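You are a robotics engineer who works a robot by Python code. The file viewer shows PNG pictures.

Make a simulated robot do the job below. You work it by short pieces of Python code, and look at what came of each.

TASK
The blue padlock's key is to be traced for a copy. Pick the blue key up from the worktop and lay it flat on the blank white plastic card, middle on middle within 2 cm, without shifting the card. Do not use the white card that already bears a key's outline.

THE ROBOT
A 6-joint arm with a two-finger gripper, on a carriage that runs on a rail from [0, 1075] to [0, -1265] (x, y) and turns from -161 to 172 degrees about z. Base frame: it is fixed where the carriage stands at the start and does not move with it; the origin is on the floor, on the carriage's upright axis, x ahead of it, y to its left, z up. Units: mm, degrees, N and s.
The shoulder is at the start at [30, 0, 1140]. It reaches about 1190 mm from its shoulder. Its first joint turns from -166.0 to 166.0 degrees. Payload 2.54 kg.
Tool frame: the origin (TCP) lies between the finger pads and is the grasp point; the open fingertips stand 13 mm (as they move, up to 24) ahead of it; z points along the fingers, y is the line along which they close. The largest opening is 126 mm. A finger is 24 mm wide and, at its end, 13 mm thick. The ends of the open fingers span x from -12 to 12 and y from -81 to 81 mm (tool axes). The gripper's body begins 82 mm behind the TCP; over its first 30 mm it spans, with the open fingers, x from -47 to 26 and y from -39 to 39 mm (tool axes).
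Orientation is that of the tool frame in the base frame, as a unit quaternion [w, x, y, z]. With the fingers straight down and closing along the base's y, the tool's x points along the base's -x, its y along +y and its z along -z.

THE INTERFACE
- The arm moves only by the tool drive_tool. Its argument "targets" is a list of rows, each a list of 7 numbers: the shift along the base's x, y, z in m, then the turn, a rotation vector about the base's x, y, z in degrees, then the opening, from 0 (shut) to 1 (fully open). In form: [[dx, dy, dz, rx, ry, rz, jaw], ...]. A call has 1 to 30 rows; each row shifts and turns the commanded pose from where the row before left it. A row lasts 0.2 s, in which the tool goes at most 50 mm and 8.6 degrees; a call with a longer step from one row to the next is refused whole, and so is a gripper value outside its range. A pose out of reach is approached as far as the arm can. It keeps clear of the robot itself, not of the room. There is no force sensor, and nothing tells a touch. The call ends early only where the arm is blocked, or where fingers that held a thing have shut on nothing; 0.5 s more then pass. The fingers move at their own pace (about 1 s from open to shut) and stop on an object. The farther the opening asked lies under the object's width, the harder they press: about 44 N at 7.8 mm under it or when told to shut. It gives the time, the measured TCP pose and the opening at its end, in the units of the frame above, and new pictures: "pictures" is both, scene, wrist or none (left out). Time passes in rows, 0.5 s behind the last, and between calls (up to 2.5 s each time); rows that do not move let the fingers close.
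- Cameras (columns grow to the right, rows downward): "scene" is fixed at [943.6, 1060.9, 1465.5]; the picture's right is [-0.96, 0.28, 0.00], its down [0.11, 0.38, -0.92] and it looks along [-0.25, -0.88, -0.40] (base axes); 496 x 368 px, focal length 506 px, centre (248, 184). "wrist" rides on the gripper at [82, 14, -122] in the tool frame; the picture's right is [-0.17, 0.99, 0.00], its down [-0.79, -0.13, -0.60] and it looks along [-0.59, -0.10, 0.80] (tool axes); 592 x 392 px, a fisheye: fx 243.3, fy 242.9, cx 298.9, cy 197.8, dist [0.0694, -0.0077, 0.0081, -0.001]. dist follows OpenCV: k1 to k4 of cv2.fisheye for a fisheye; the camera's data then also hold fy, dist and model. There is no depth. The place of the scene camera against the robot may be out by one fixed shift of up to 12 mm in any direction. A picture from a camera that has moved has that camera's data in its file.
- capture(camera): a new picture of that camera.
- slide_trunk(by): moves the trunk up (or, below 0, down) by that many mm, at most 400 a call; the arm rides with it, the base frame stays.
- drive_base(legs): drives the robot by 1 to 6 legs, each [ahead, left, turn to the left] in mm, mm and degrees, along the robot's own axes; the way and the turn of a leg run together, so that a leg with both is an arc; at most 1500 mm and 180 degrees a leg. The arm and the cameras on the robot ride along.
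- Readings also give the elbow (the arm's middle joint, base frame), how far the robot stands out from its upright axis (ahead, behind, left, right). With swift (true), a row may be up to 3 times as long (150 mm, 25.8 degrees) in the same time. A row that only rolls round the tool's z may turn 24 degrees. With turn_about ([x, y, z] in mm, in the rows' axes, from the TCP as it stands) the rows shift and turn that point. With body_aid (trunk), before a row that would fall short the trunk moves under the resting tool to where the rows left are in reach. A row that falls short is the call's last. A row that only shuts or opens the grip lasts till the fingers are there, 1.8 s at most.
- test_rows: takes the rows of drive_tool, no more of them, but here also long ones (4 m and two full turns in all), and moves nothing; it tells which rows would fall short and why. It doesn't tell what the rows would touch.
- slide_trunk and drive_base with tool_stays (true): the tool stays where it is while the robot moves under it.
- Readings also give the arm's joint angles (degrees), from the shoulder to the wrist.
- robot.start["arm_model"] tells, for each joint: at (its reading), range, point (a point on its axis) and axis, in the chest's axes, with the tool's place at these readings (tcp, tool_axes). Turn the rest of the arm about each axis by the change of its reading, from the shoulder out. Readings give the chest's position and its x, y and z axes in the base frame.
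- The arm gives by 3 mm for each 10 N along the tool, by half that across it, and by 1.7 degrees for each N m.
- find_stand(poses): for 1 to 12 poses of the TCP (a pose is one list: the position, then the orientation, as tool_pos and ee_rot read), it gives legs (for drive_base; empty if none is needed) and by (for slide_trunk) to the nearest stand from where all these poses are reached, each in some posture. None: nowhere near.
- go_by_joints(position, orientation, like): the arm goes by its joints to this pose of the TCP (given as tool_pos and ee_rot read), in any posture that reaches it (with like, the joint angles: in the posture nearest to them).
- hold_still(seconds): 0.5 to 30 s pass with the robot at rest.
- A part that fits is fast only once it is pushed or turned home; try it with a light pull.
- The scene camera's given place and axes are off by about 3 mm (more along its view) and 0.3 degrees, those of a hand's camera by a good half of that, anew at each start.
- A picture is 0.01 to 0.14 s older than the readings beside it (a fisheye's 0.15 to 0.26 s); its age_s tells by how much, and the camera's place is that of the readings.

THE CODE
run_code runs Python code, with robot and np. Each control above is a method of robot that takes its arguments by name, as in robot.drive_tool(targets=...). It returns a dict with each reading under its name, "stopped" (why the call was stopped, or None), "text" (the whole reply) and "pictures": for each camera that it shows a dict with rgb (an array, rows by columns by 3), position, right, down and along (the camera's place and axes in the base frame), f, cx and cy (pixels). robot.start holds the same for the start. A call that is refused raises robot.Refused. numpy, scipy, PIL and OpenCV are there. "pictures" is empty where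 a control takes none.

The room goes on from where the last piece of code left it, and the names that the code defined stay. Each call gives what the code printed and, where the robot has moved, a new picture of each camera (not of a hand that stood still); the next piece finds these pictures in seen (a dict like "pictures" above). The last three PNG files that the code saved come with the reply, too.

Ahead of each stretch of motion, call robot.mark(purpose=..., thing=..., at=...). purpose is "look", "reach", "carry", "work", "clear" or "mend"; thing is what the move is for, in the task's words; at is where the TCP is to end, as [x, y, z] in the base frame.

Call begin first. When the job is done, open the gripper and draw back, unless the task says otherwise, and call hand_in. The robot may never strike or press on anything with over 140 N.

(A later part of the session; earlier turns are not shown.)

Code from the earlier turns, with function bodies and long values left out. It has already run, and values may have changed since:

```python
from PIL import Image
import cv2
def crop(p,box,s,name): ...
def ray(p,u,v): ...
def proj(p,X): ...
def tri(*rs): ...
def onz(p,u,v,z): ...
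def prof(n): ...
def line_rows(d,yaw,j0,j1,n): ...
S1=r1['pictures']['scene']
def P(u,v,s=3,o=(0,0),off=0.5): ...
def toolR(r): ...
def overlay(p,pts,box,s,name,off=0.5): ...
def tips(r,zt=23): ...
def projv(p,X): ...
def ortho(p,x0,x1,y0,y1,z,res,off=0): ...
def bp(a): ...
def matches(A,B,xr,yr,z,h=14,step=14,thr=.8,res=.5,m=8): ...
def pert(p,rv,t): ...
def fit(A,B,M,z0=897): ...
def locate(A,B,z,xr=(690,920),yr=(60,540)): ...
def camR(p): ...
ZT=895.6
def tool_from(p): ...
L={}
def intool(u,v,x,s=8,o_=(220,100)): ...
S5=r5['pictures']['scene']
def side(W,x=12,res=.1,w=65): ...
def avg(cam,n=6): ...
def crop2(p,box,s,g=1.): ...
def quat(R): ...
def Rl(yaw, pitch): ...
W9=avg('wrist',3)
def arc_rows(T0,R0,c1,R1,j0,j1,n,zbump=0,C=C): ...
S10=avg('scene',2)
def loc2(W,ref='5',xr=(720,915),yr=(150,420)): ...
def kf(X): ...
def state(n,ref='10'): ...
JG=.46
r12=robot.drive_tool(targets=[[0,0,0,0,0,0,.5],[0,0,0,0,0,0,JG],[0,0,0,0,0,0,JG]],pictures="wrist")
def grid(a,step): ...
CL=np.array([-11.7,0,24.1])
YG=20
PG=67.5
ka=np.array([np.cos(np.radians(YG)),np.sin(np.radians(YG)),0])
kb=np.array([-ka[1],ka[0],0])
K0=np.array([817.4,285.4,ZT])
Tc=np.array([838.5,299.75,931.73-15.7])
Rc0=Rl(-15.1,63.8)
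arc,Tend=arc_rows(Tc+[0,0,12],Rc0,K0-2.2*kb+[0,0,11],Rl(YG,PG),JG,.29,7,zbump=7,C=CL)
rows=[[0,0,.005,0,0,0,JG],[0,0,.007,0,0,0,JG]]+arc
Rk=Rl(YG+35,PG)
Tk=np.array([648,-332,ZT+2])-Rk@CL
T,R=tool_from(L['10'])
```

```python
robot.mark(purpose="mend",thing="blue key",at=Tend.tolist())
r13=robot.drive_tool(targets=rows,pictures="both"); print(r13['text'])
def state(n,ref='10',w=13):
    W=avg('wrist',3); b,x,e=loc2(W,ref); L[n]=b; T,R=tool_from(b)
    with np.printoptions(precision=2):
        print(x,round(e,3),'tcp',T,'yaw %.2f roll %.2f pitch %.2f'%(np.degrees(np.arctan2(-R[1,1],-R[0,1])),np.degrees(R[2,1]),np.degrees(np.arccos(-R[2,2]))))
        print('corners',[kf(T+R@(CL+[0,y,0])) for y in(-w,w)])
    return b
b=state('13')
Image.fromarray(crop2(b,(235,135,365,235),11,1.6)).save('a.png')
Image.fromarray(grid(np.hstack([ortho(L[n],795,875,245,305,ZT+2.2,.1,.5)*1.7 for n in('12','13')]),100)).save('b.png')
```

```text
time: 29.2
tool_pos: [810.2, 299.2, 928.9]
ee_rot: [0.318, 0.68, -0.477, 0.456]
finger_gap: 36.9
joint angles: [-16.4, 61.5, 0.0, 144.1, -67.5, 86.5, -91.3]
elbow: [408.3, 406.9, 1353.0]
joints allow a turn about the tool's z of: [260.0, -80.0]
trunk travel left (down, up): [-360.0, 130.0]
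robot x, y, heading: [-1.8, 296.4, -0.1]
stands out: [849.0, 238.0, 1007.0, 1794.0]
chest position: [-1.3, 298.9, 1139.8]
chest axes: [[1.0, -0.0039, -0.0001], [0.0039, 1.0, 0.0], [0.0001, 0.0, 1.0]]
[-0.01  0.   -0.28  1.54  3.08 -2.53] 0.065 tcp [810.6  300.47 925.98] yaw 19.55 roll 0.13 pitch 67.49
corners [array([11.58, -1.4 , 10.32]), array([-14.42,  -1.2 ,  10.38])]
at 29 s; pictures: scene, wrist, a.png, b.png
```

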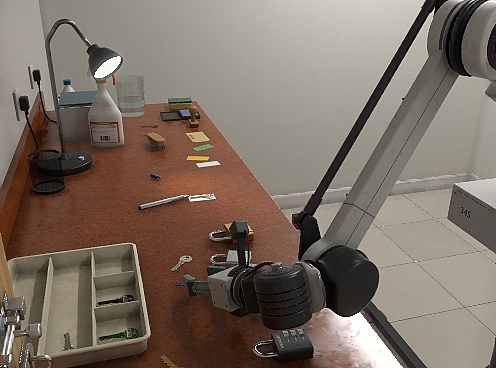

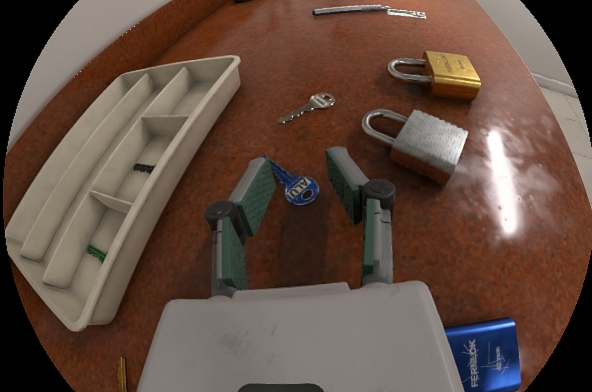

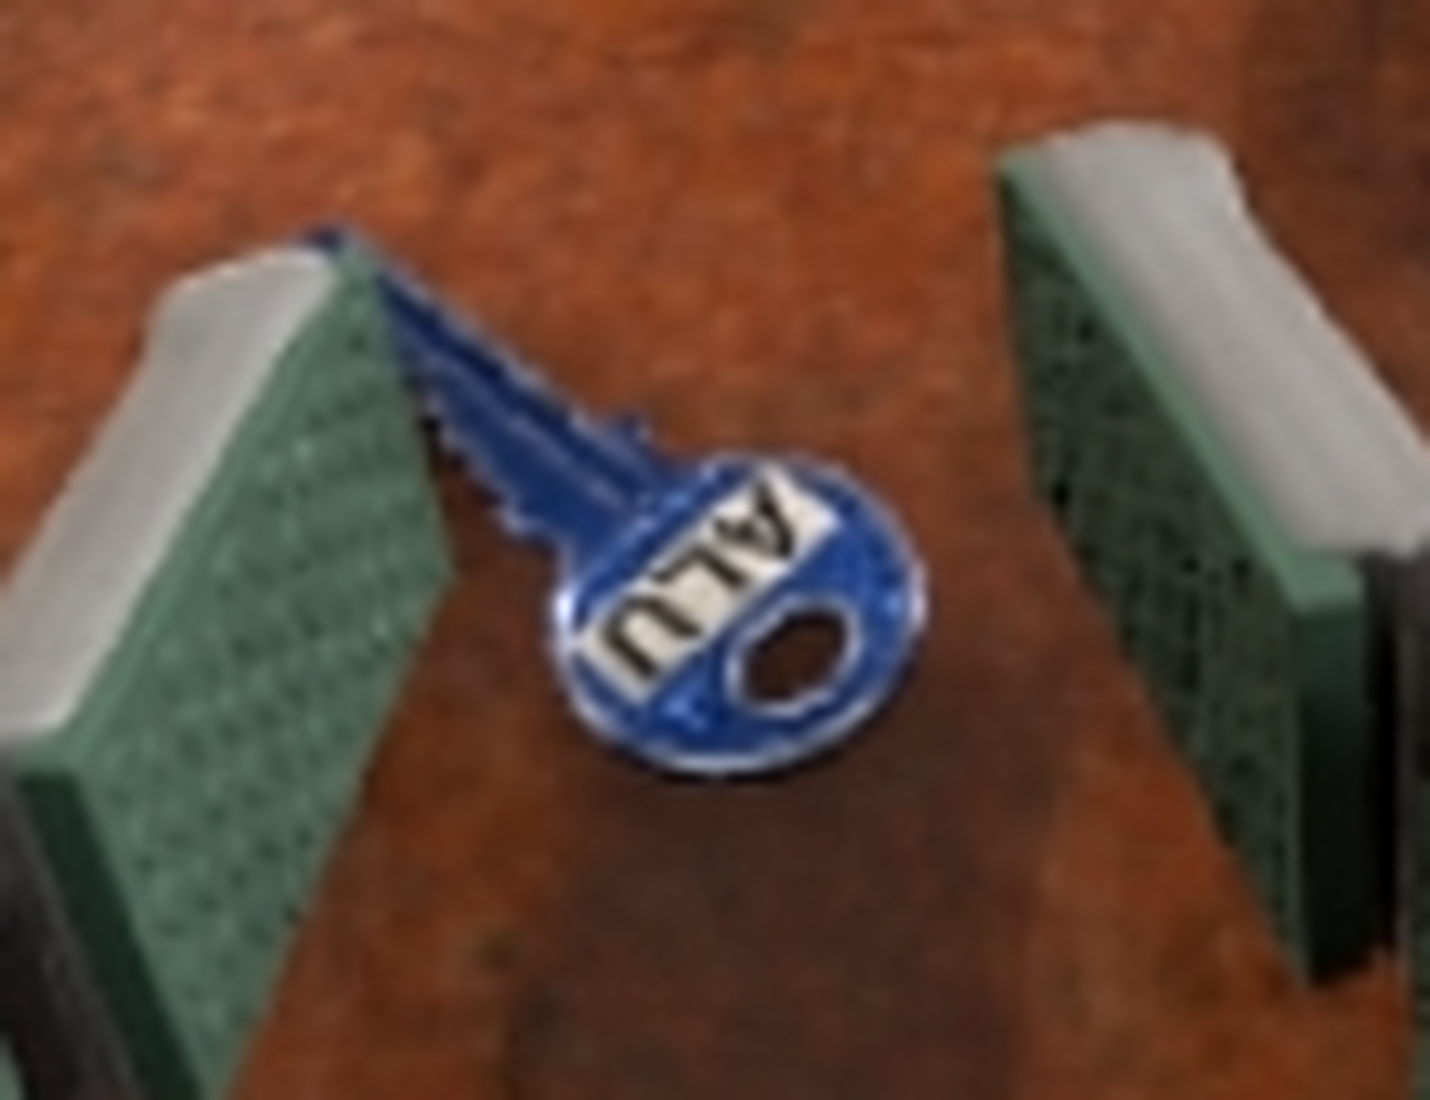

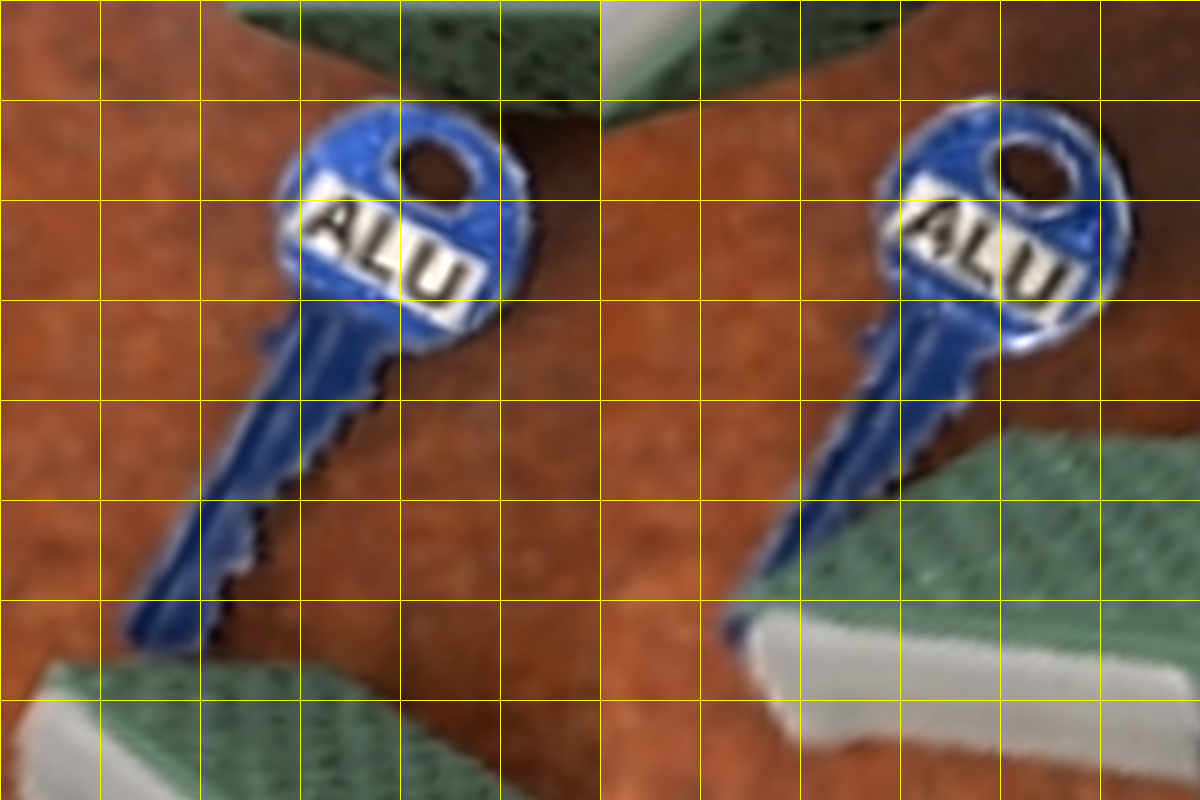

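```python
d=(1.3*ka-1.2*kb)/1000
robot.mark(purpose="reach",thing="blue key",at=[811.8,298.5,919])
r14=robot.drive_tool(targets=[[d[0],d[1],-.006,0,0,0,.29],[0,0,-.0035,0,0,0,.255],[0,0,-.0014,0,0,0,.255]],pictures="none"); print(r14['text'])
b=state('14','13')
Image.fromarray(crop2(b,(235,135,365,235),11,1.6)).save('a.png')
```

```text
time: 30.0
tool_pos: [810.9, 296.6, 919.4]
ee_rot: [0.319, 0.68, -0.477, 0.456]
finger_gap: 30.9
joint angles: [-16.4, 62.6, 0.0, 144.5, -67.6, 86.5, -91.4]
elbow: [411.3, 407.7, 1347.2]
joints allow a turn about the tool's z of: [260.0, -80.0]
trunk travel left (down, up): [-360.0, 130.0]
robot x, y, heading: [-1.8, 296.4, -0.1]
stands out: [849.0, 238.0, 1007.0, 1794.0]
chest position: [-1.7, 298.8, 1139.9]
chest axes: [[1.0, -0.0039, 0.0003], [0.0039, 1.0, 0.0], [-0.0003, 0.0, 1.0]]
[ 0.11  0.09 -0.21  2.38  3.09 -1.36] 0.05 tcp [812.84 299.91 917.21] yaw 19.64 roll 0.12 pitch 67.46
corners [array([13.52, -2.66,  1.54]), array([-12.48,  -2.5 ,   1.6 ])]
at 30 s; pictures: scene, wrist, a.png
```

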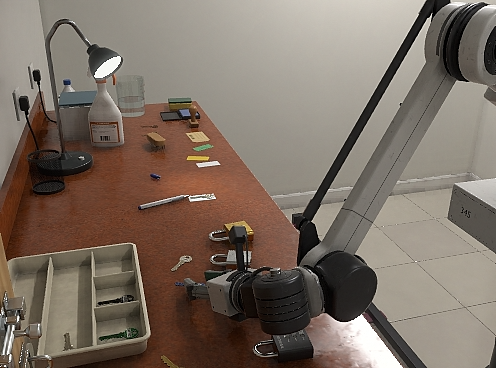

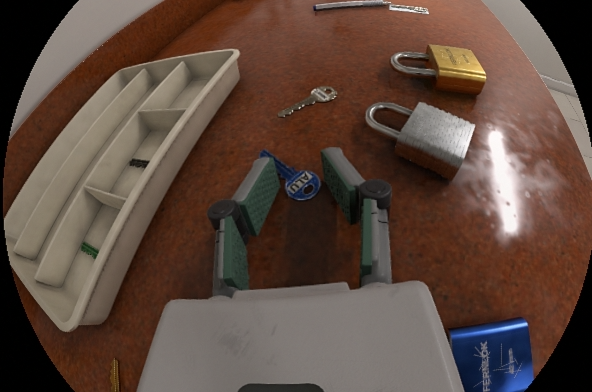

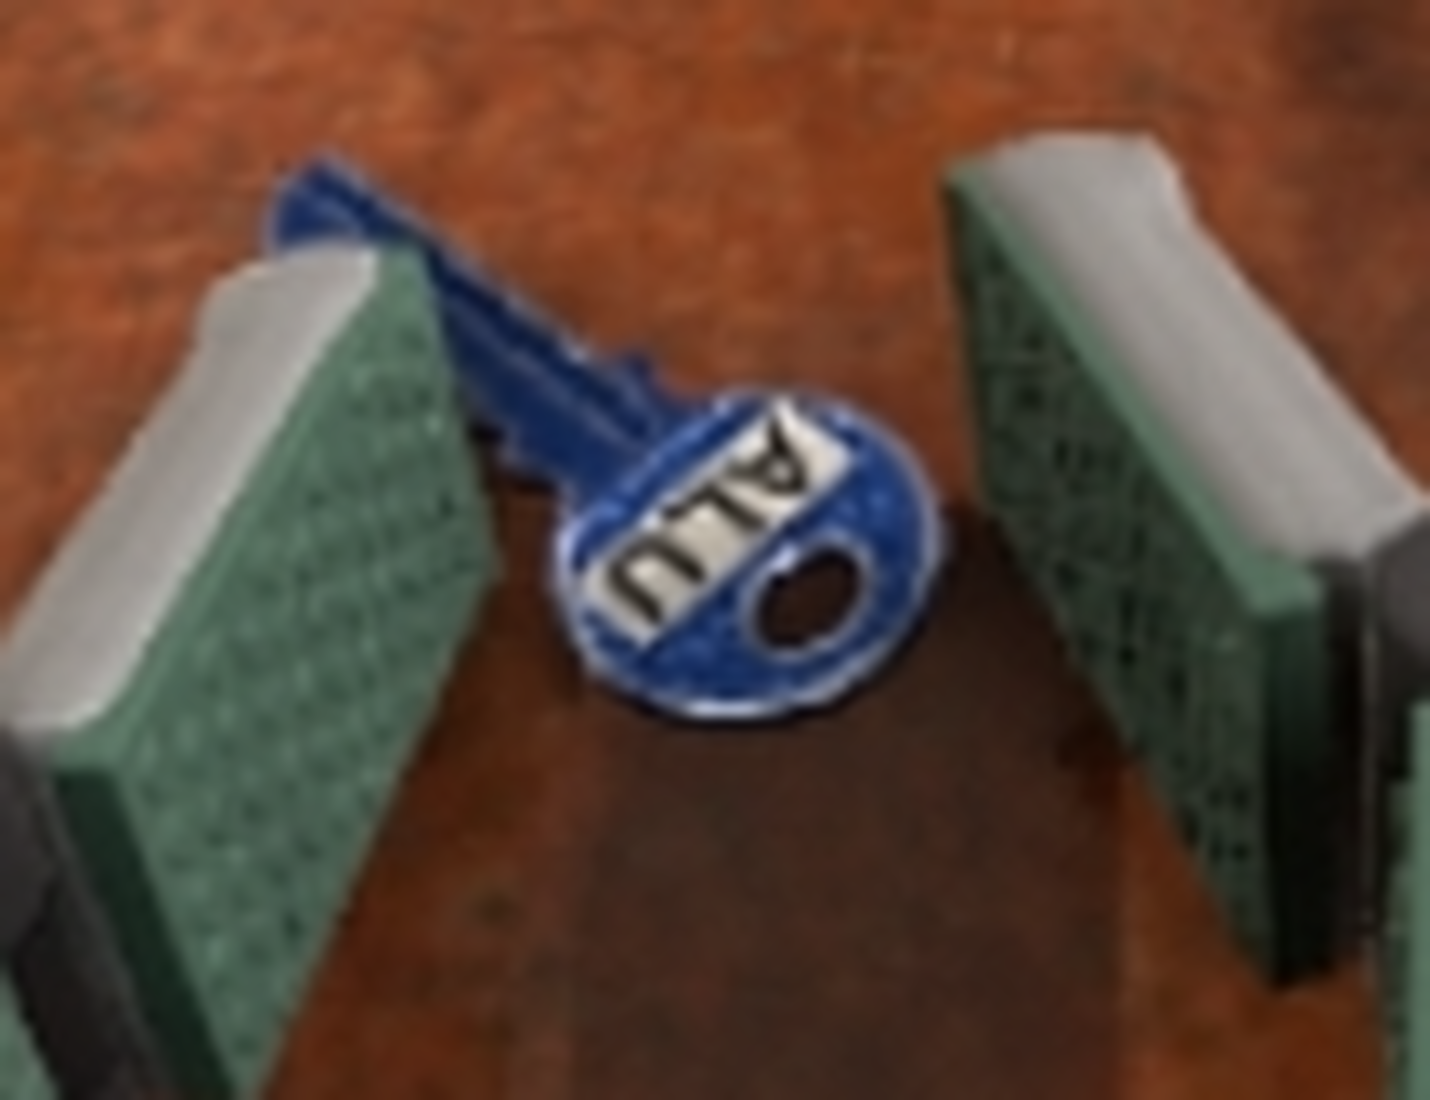

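```python
S14=avg('scene',3)
Image.fromarray(crop2(S14,(160,235,340,368),8,1.8)).save('a.png')
Image.fromarray(grid(np.hstack([ortho(L[n],640,780,330,430,ZT+21,.2,.5)*1.5 for n in('12','13','14')]),50)).save('b.png')
for ref in('1','2','5','9','11'):
    b,x,e=loc2(L['14'],ref); T,R=tool_from(b)
    with np.printoptions(precision=2): print(ref,kf(T+R@CL))
print([T+R@p-[0,0,ZT] for p in([-47,16,-95],[-47,16,-130],[-26,39,-88],[-26,39,-145])])
print('gap',[intool(u,v,-11.7,11,(235,135)) for u,v in[(500,570),(985,505)]])
```

```text
1 [ 0.4  -2.61  1.61]
2 [ 0.44 -2.64  1.61]
5 [ 0.39 -2.58  1.65]
9 [ 0.42 -2.6   1.64]
11 [ 0.51 -2.7   1.51]
[array([762.2, 394. ,  14.6]), array([751.4, 424.5,  28. ]), array([745.5, 372.6,  31.4]), array([727.8, 422.2,  53.2])]
gap [array([-11.7, -16.2,  23.4]), array([-11.7,  15.9,  23.1])]
at 30 s; pictures: a.png, b.png
```

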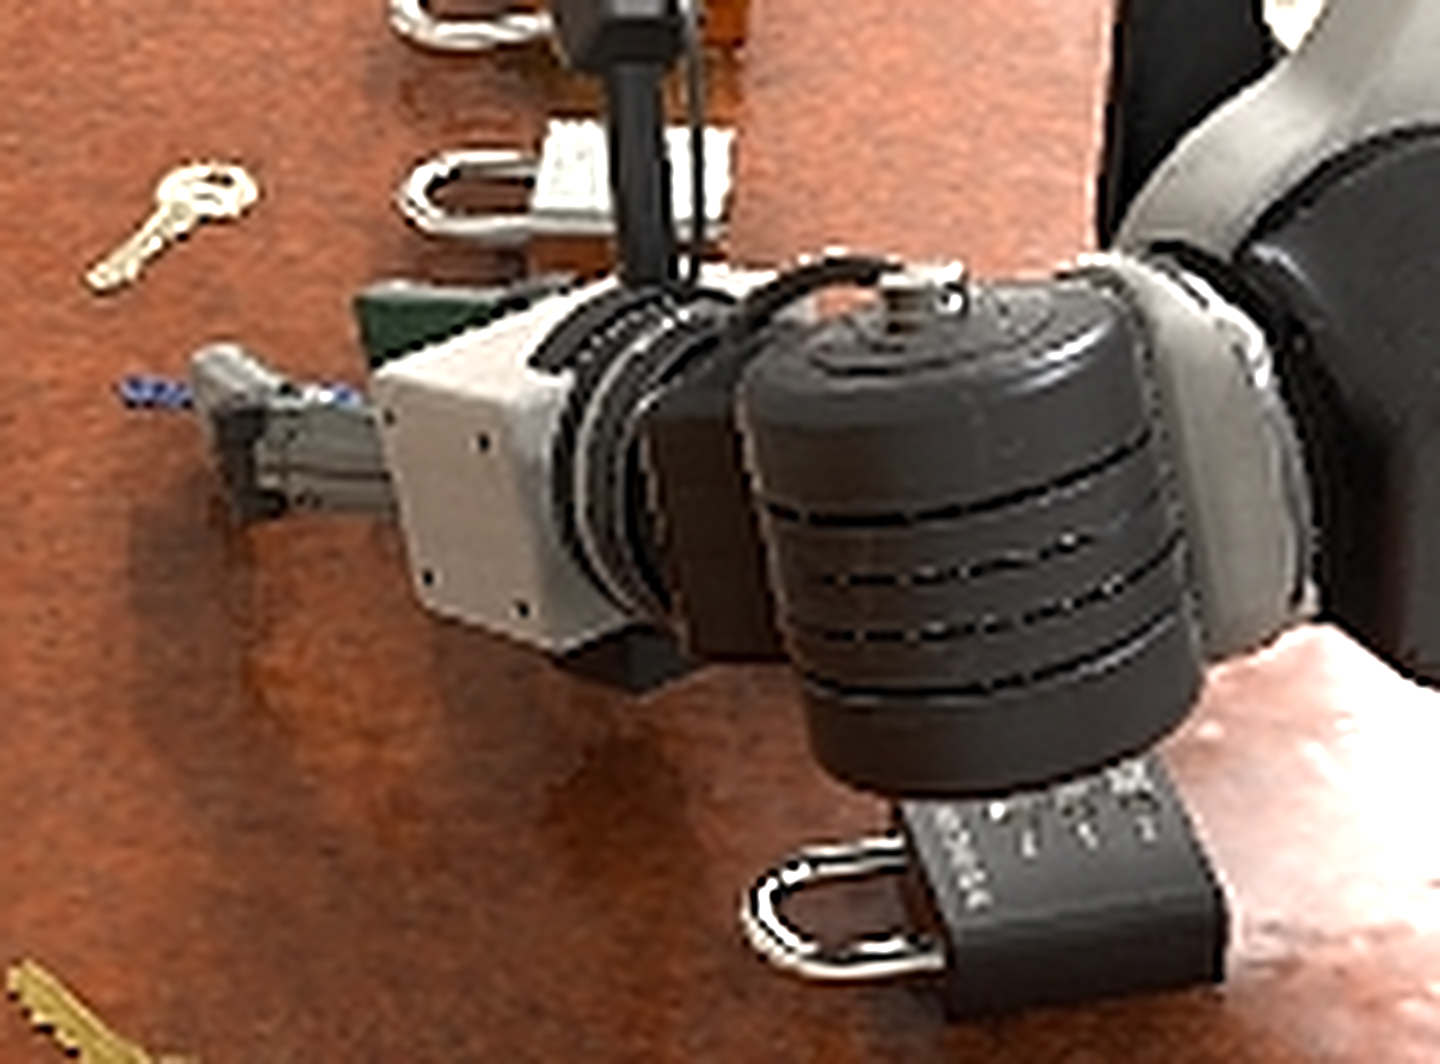

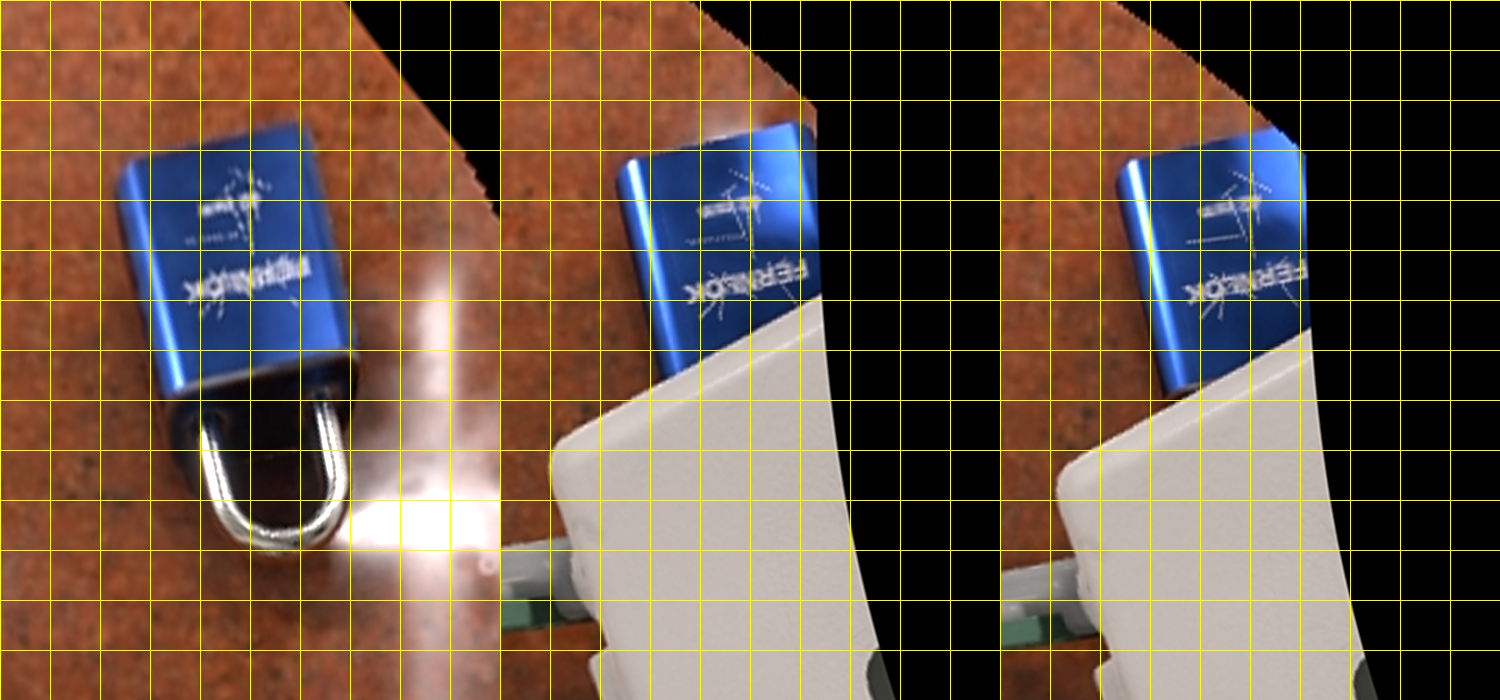

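```python
robot.mark(purpose="reach",thing="blue key",at=[811.8,298.5,919])
JG=.166
r15=robot.drive_tool(targets=[[0,0,0,0,0,0,.222],[0,0,0,0,0,0,.194],[0,0,0,0,0,0,JG],[0,0,0,0,0,0,JG]],pictures="none"); print(r15['text'])
b=state('15','13')
Image.fromarray(np.vstack([crop2(L[n],(245,145,355,210),11,1.6) for n in('14','15')])).save('a.png')
Image.fromarray(grid(np.hstack([ortho(L[n],795,875,245,305,ZT+2.2,.1,.5)*1.7 for n in('14','15')]),100)).save('b.png')
```

```text
time: 31.6
tool_pos: [810.8, 297.3, 919.0]
ee_rot: [0.32, 0.679, -0.474, 0.461]
finger_gap: 24.2
joint angles: [-16.4, 62.7, 0.0, 144.9, -68.2, 86.2, -91.4]
elbow: [408.8, 409.6, 1345.3]
joints allow a turn about the tool's z of: [260.0, -80.0]
trunk travel left (down, up): [-360.0, 130.0]
robot x, y, heading: [-1.8, 296.4, -0.1]
stands out: [846.0, 238.0, 1007.0, 1794.0]
chest position: [-1.8, 298.8, 1139.9]
chest axes: [[1.0, -0.0039, 0.0004], [0.0039, 1.0, 0.0], [-0.0004, 0.0, 1.0]]
[-0.01  0.07 -0.17  1.36  2.87 -1.97] 0.054 tcp [811.92 299.85 916.43] yaw 20.01 roll 0.14 pitch 68.10
corners [array([12.75, -2.54,  0.95]), array([-13.25,  -2.55,   1.02])]
at 32 s; pictures: scene, wrist, a.png, b.png
```

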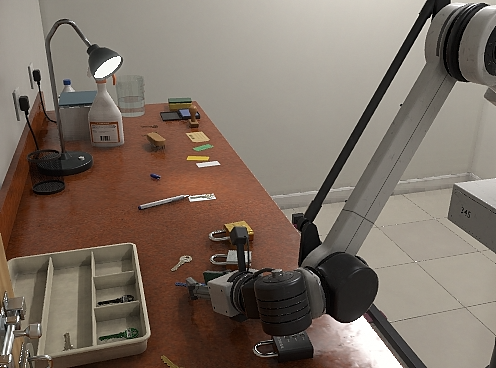

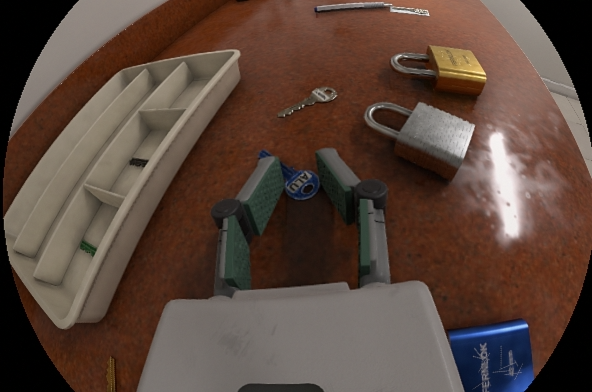

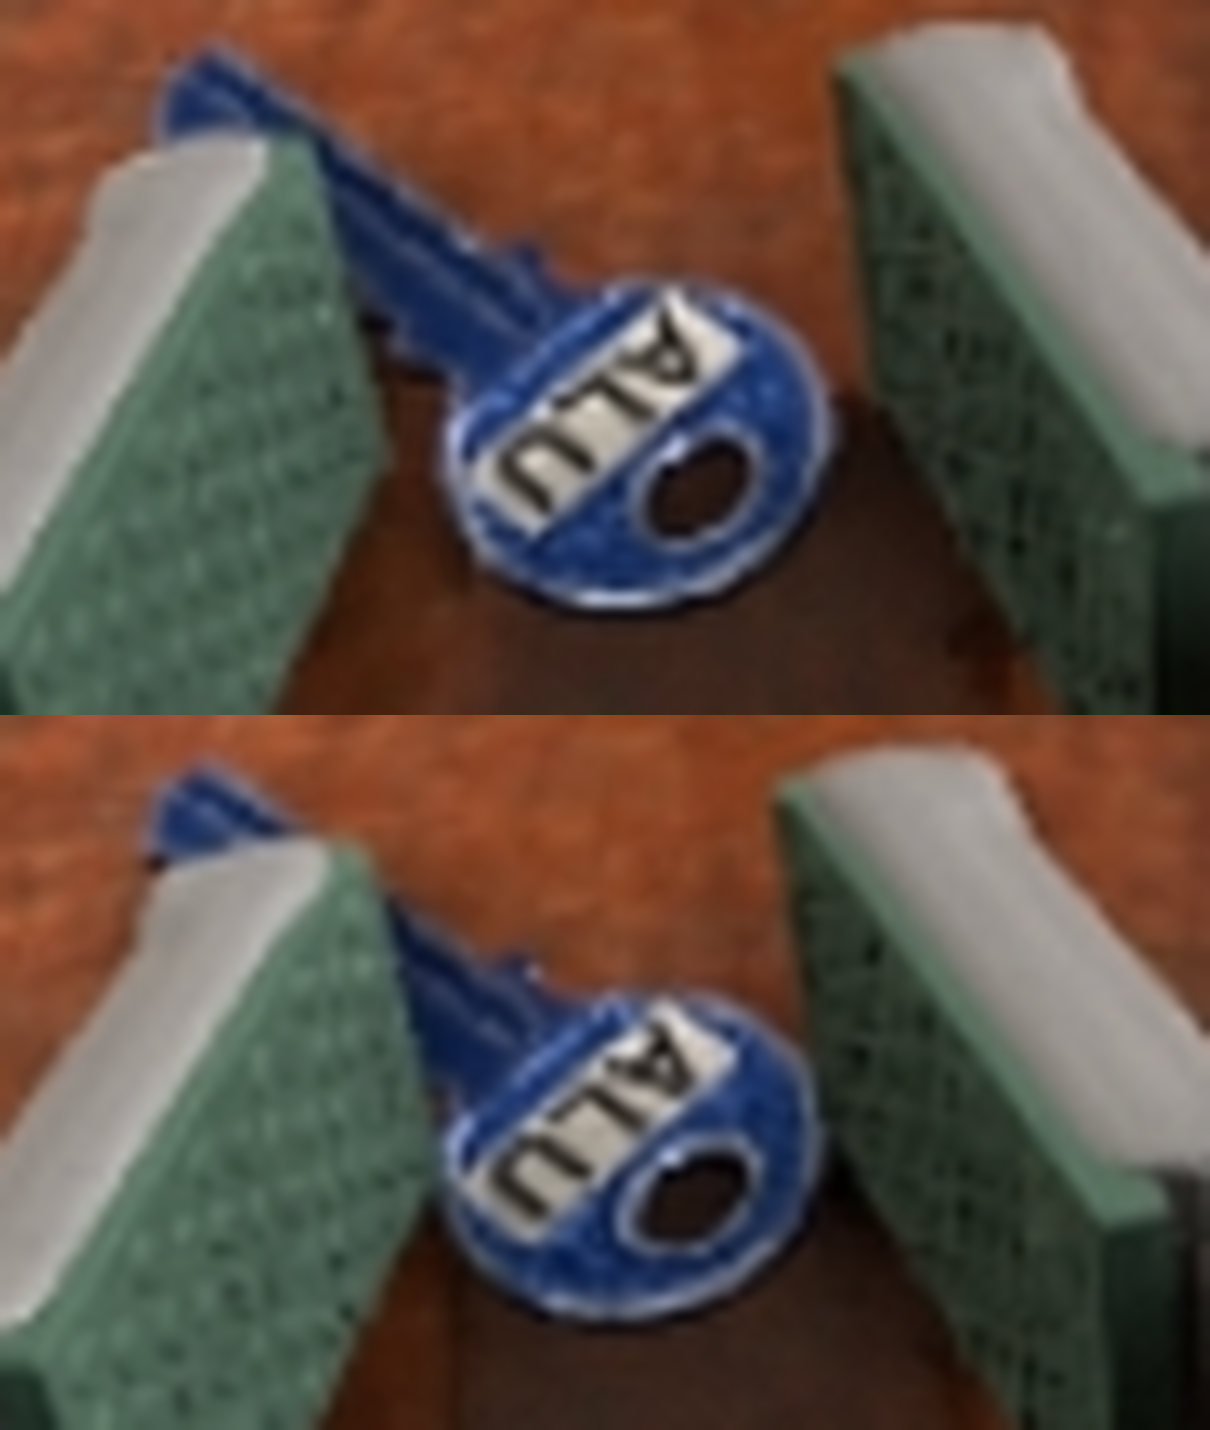

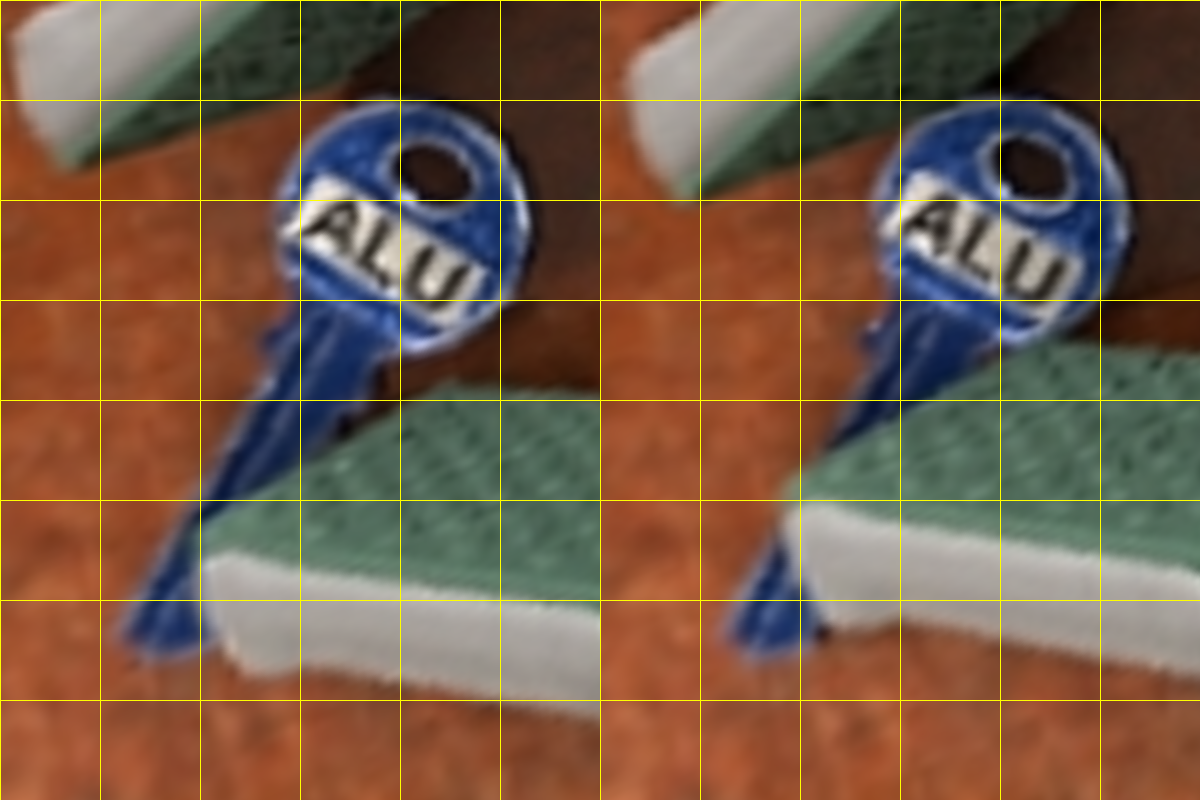

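```python
robot.mark(purpose="carry",thing="blue key",at=[811,298,988])
r16=robot.drive_tool(targets=[[0,0,z/1000,0,0,0,JG] for z in (2,4,7,12,16,16,10,3)],pictures="none"); print(r16['text'])
b=state('16','13')
Image.fromarray(np.vstack([crop2(L[n],(245,140,355,210),10,1.6) for n in('15','16')])).save('a.png')
S16=avg('scene',3); Image.fromarray(crop2(S16,(160,205,300,310),10,1.8)).save('b.png')
```

```text
time: 33.9
tool_pos: [811.7, 297.6, 988.2]
ee_rot: [0.318, 0.681, -0.475, 0.458]
finger_gap: 20.1
joint angles: [-16.4, 55.5, 0.0, 139.8, -67.7, 86.2, -91.4]
elbow: [382.1, 399.1, 1392.5]
joints allow a turn about the tool's z of: [260.0, -80.0]
trunk travel left (down, up): [-360.0, 130.0]
robot x, y, heading: [-1.8, 296.4, -0.1]
stands out: [846.0, 238.0, 1007.0, 1794.0]
chest position: [-1.4, 298.8, 1139.8]
chest axes: [[1.0, -0.0039, 0.0], [0.0039, 1.0, 0.0], [0.0, 0.0, 1.0]]
stopped in row 8: the held thing left the tool; the commanded pose is now the measured one
[-0.13  0.1  -0.03  1.62  3.14 -2.72] 0.047 tcp [811.97 300.1  985.51] yaw 20.09 roll 0.21 pitch 67.87
corners [array([12.88, -2.22, 69.95]), array([-13.12,  -2.26,  70.04])]
at 34 s; pictures: scene, wrist, a.png, b.png
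```

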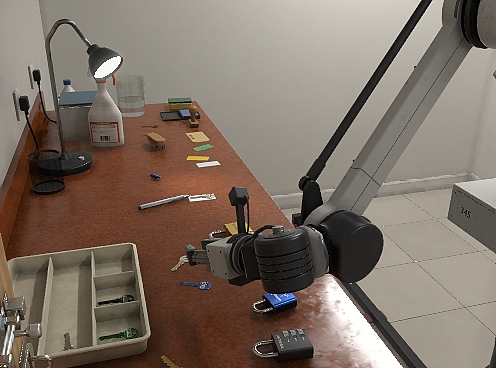

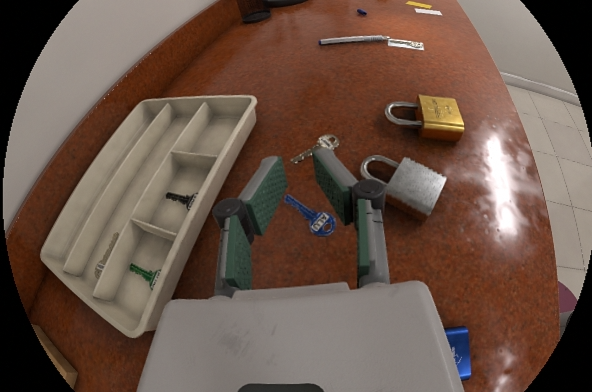

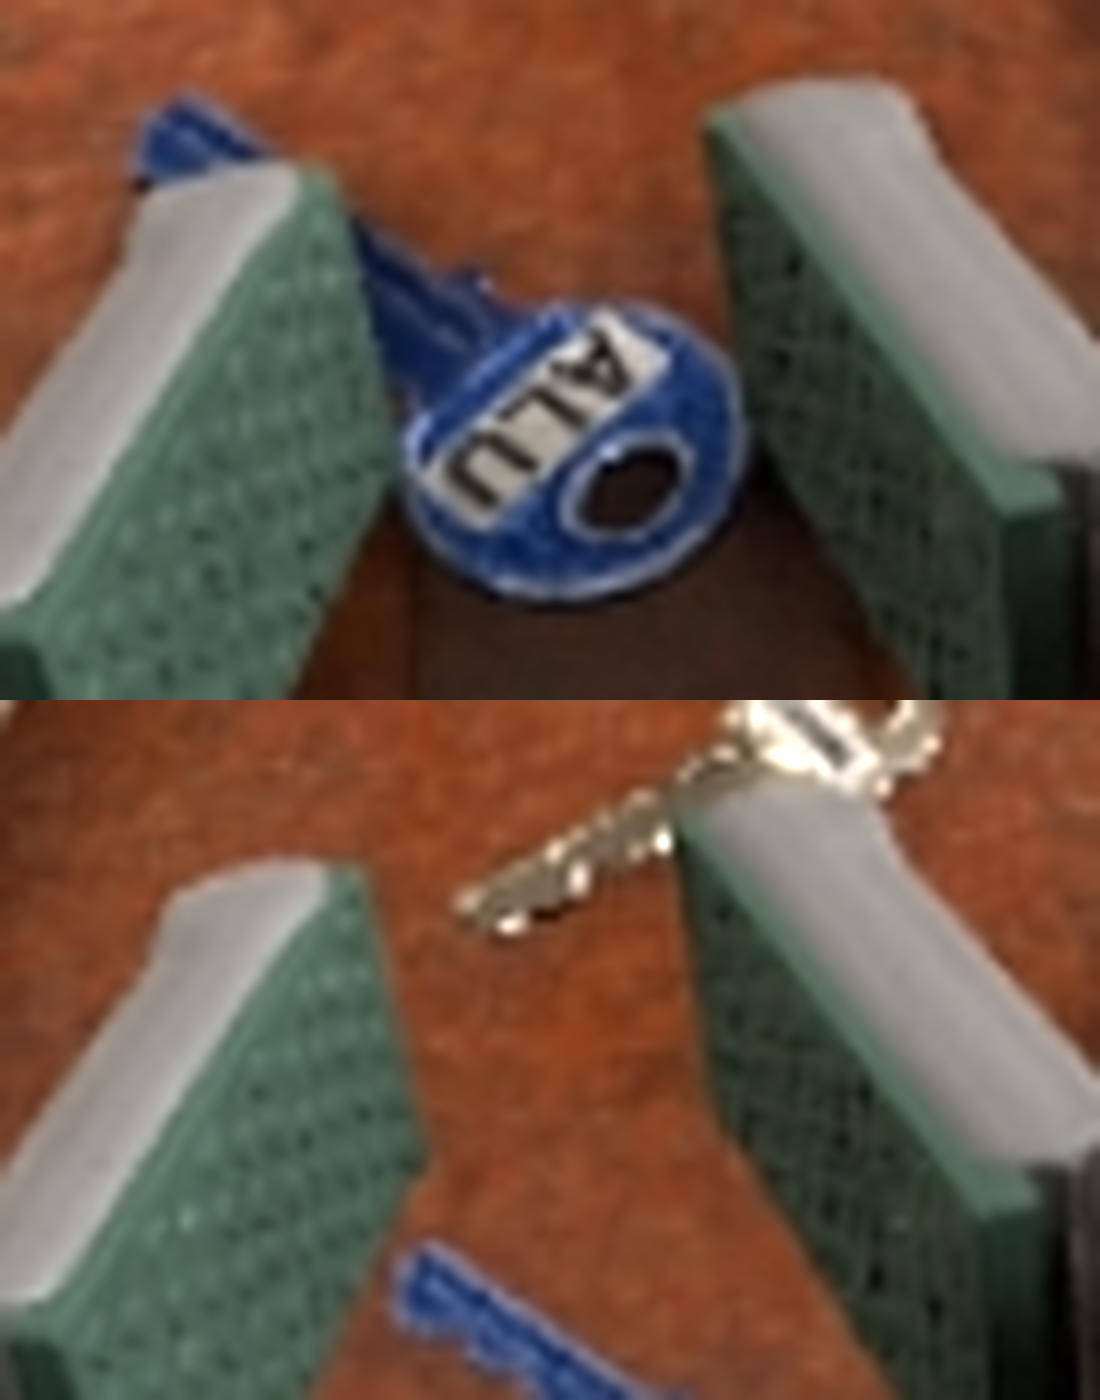

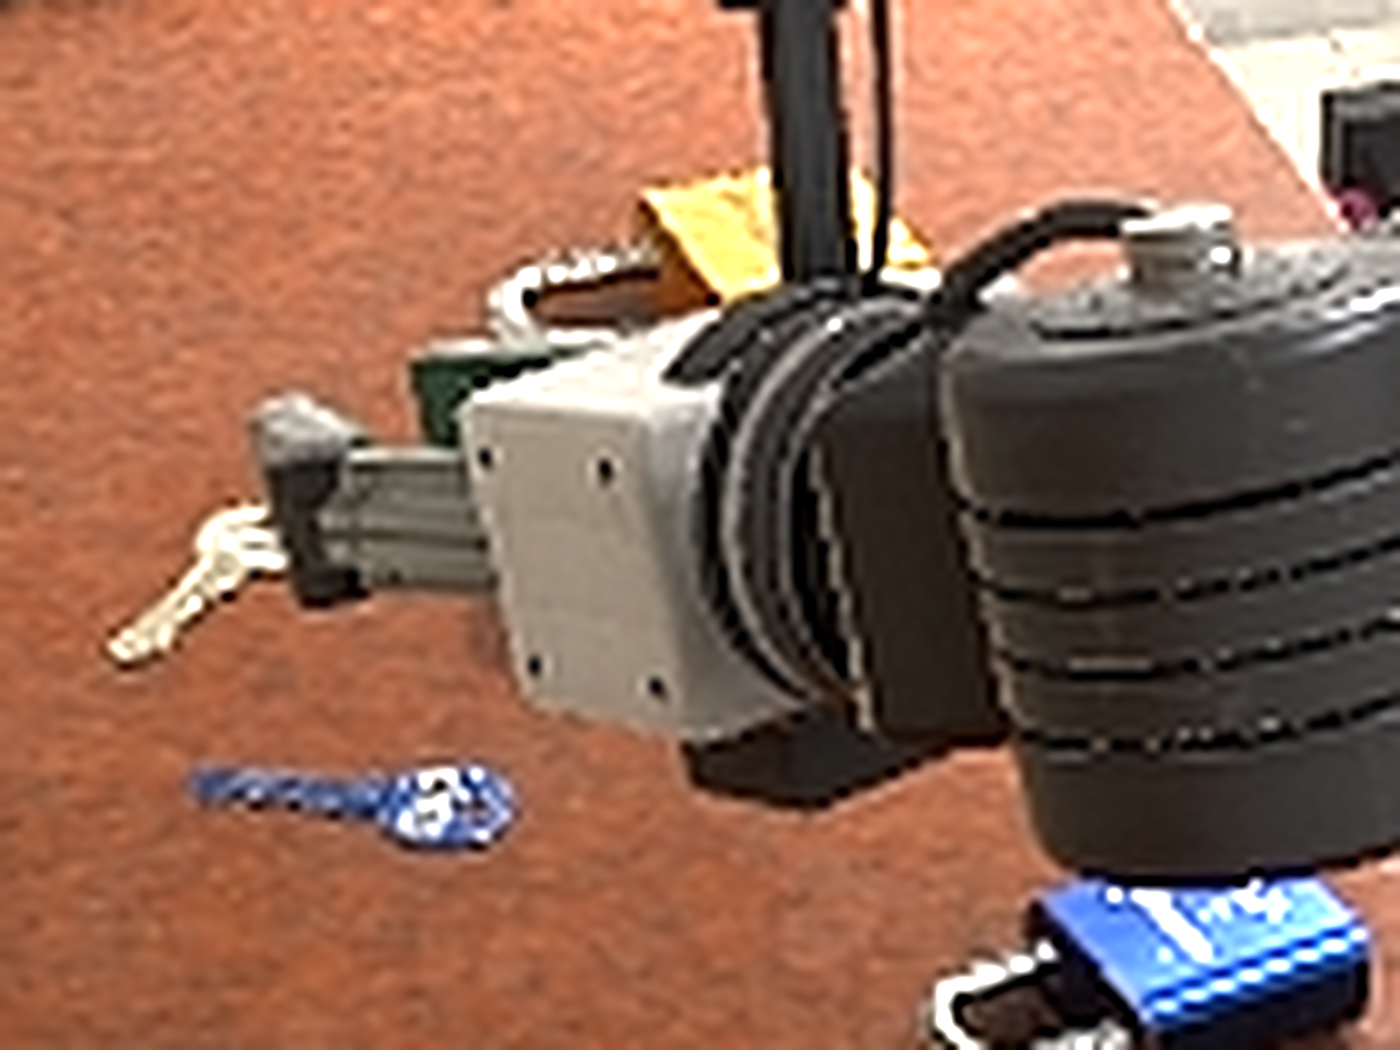

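```python
Image.fromarray(grid(np.hstack([ortho(L[n],785,875,235,305,ZT+2.2,.1,.5)*1.7 for n in('15','16')]),100)).save('a.png')
def kview(p,z,w=22,res=.05,g=1.9):
    bs=np.arange(-w,w,res); as_=np.arange(w,-w,-res); B,A=np.meshgrid(bs,as_,indexing='ij')
    X=K0+A[...,None]*ka+B[...,None]*kb+[0,0,z]; u,v=projv(p,X)
    return grid(cv2.remap(np.asarray(p['rgb']).astype(np.float32),(u-.5).astype(np.float32),(v-.5).astype(np.float32),cv2.INTER_LANCZOS4)*g,440)
Image.fromarray(np.hstack([kview(L['14'],2.2),kview(L['15'],2.2)])).save('b.png')
Image.fromarray(np.vstack([side(L['16'],12,.1,45),side(L['16'],-11.7,.1,45)])).save('c.png')
```

```text
at 34 s; pictures: a.png, b.png, c.png
```

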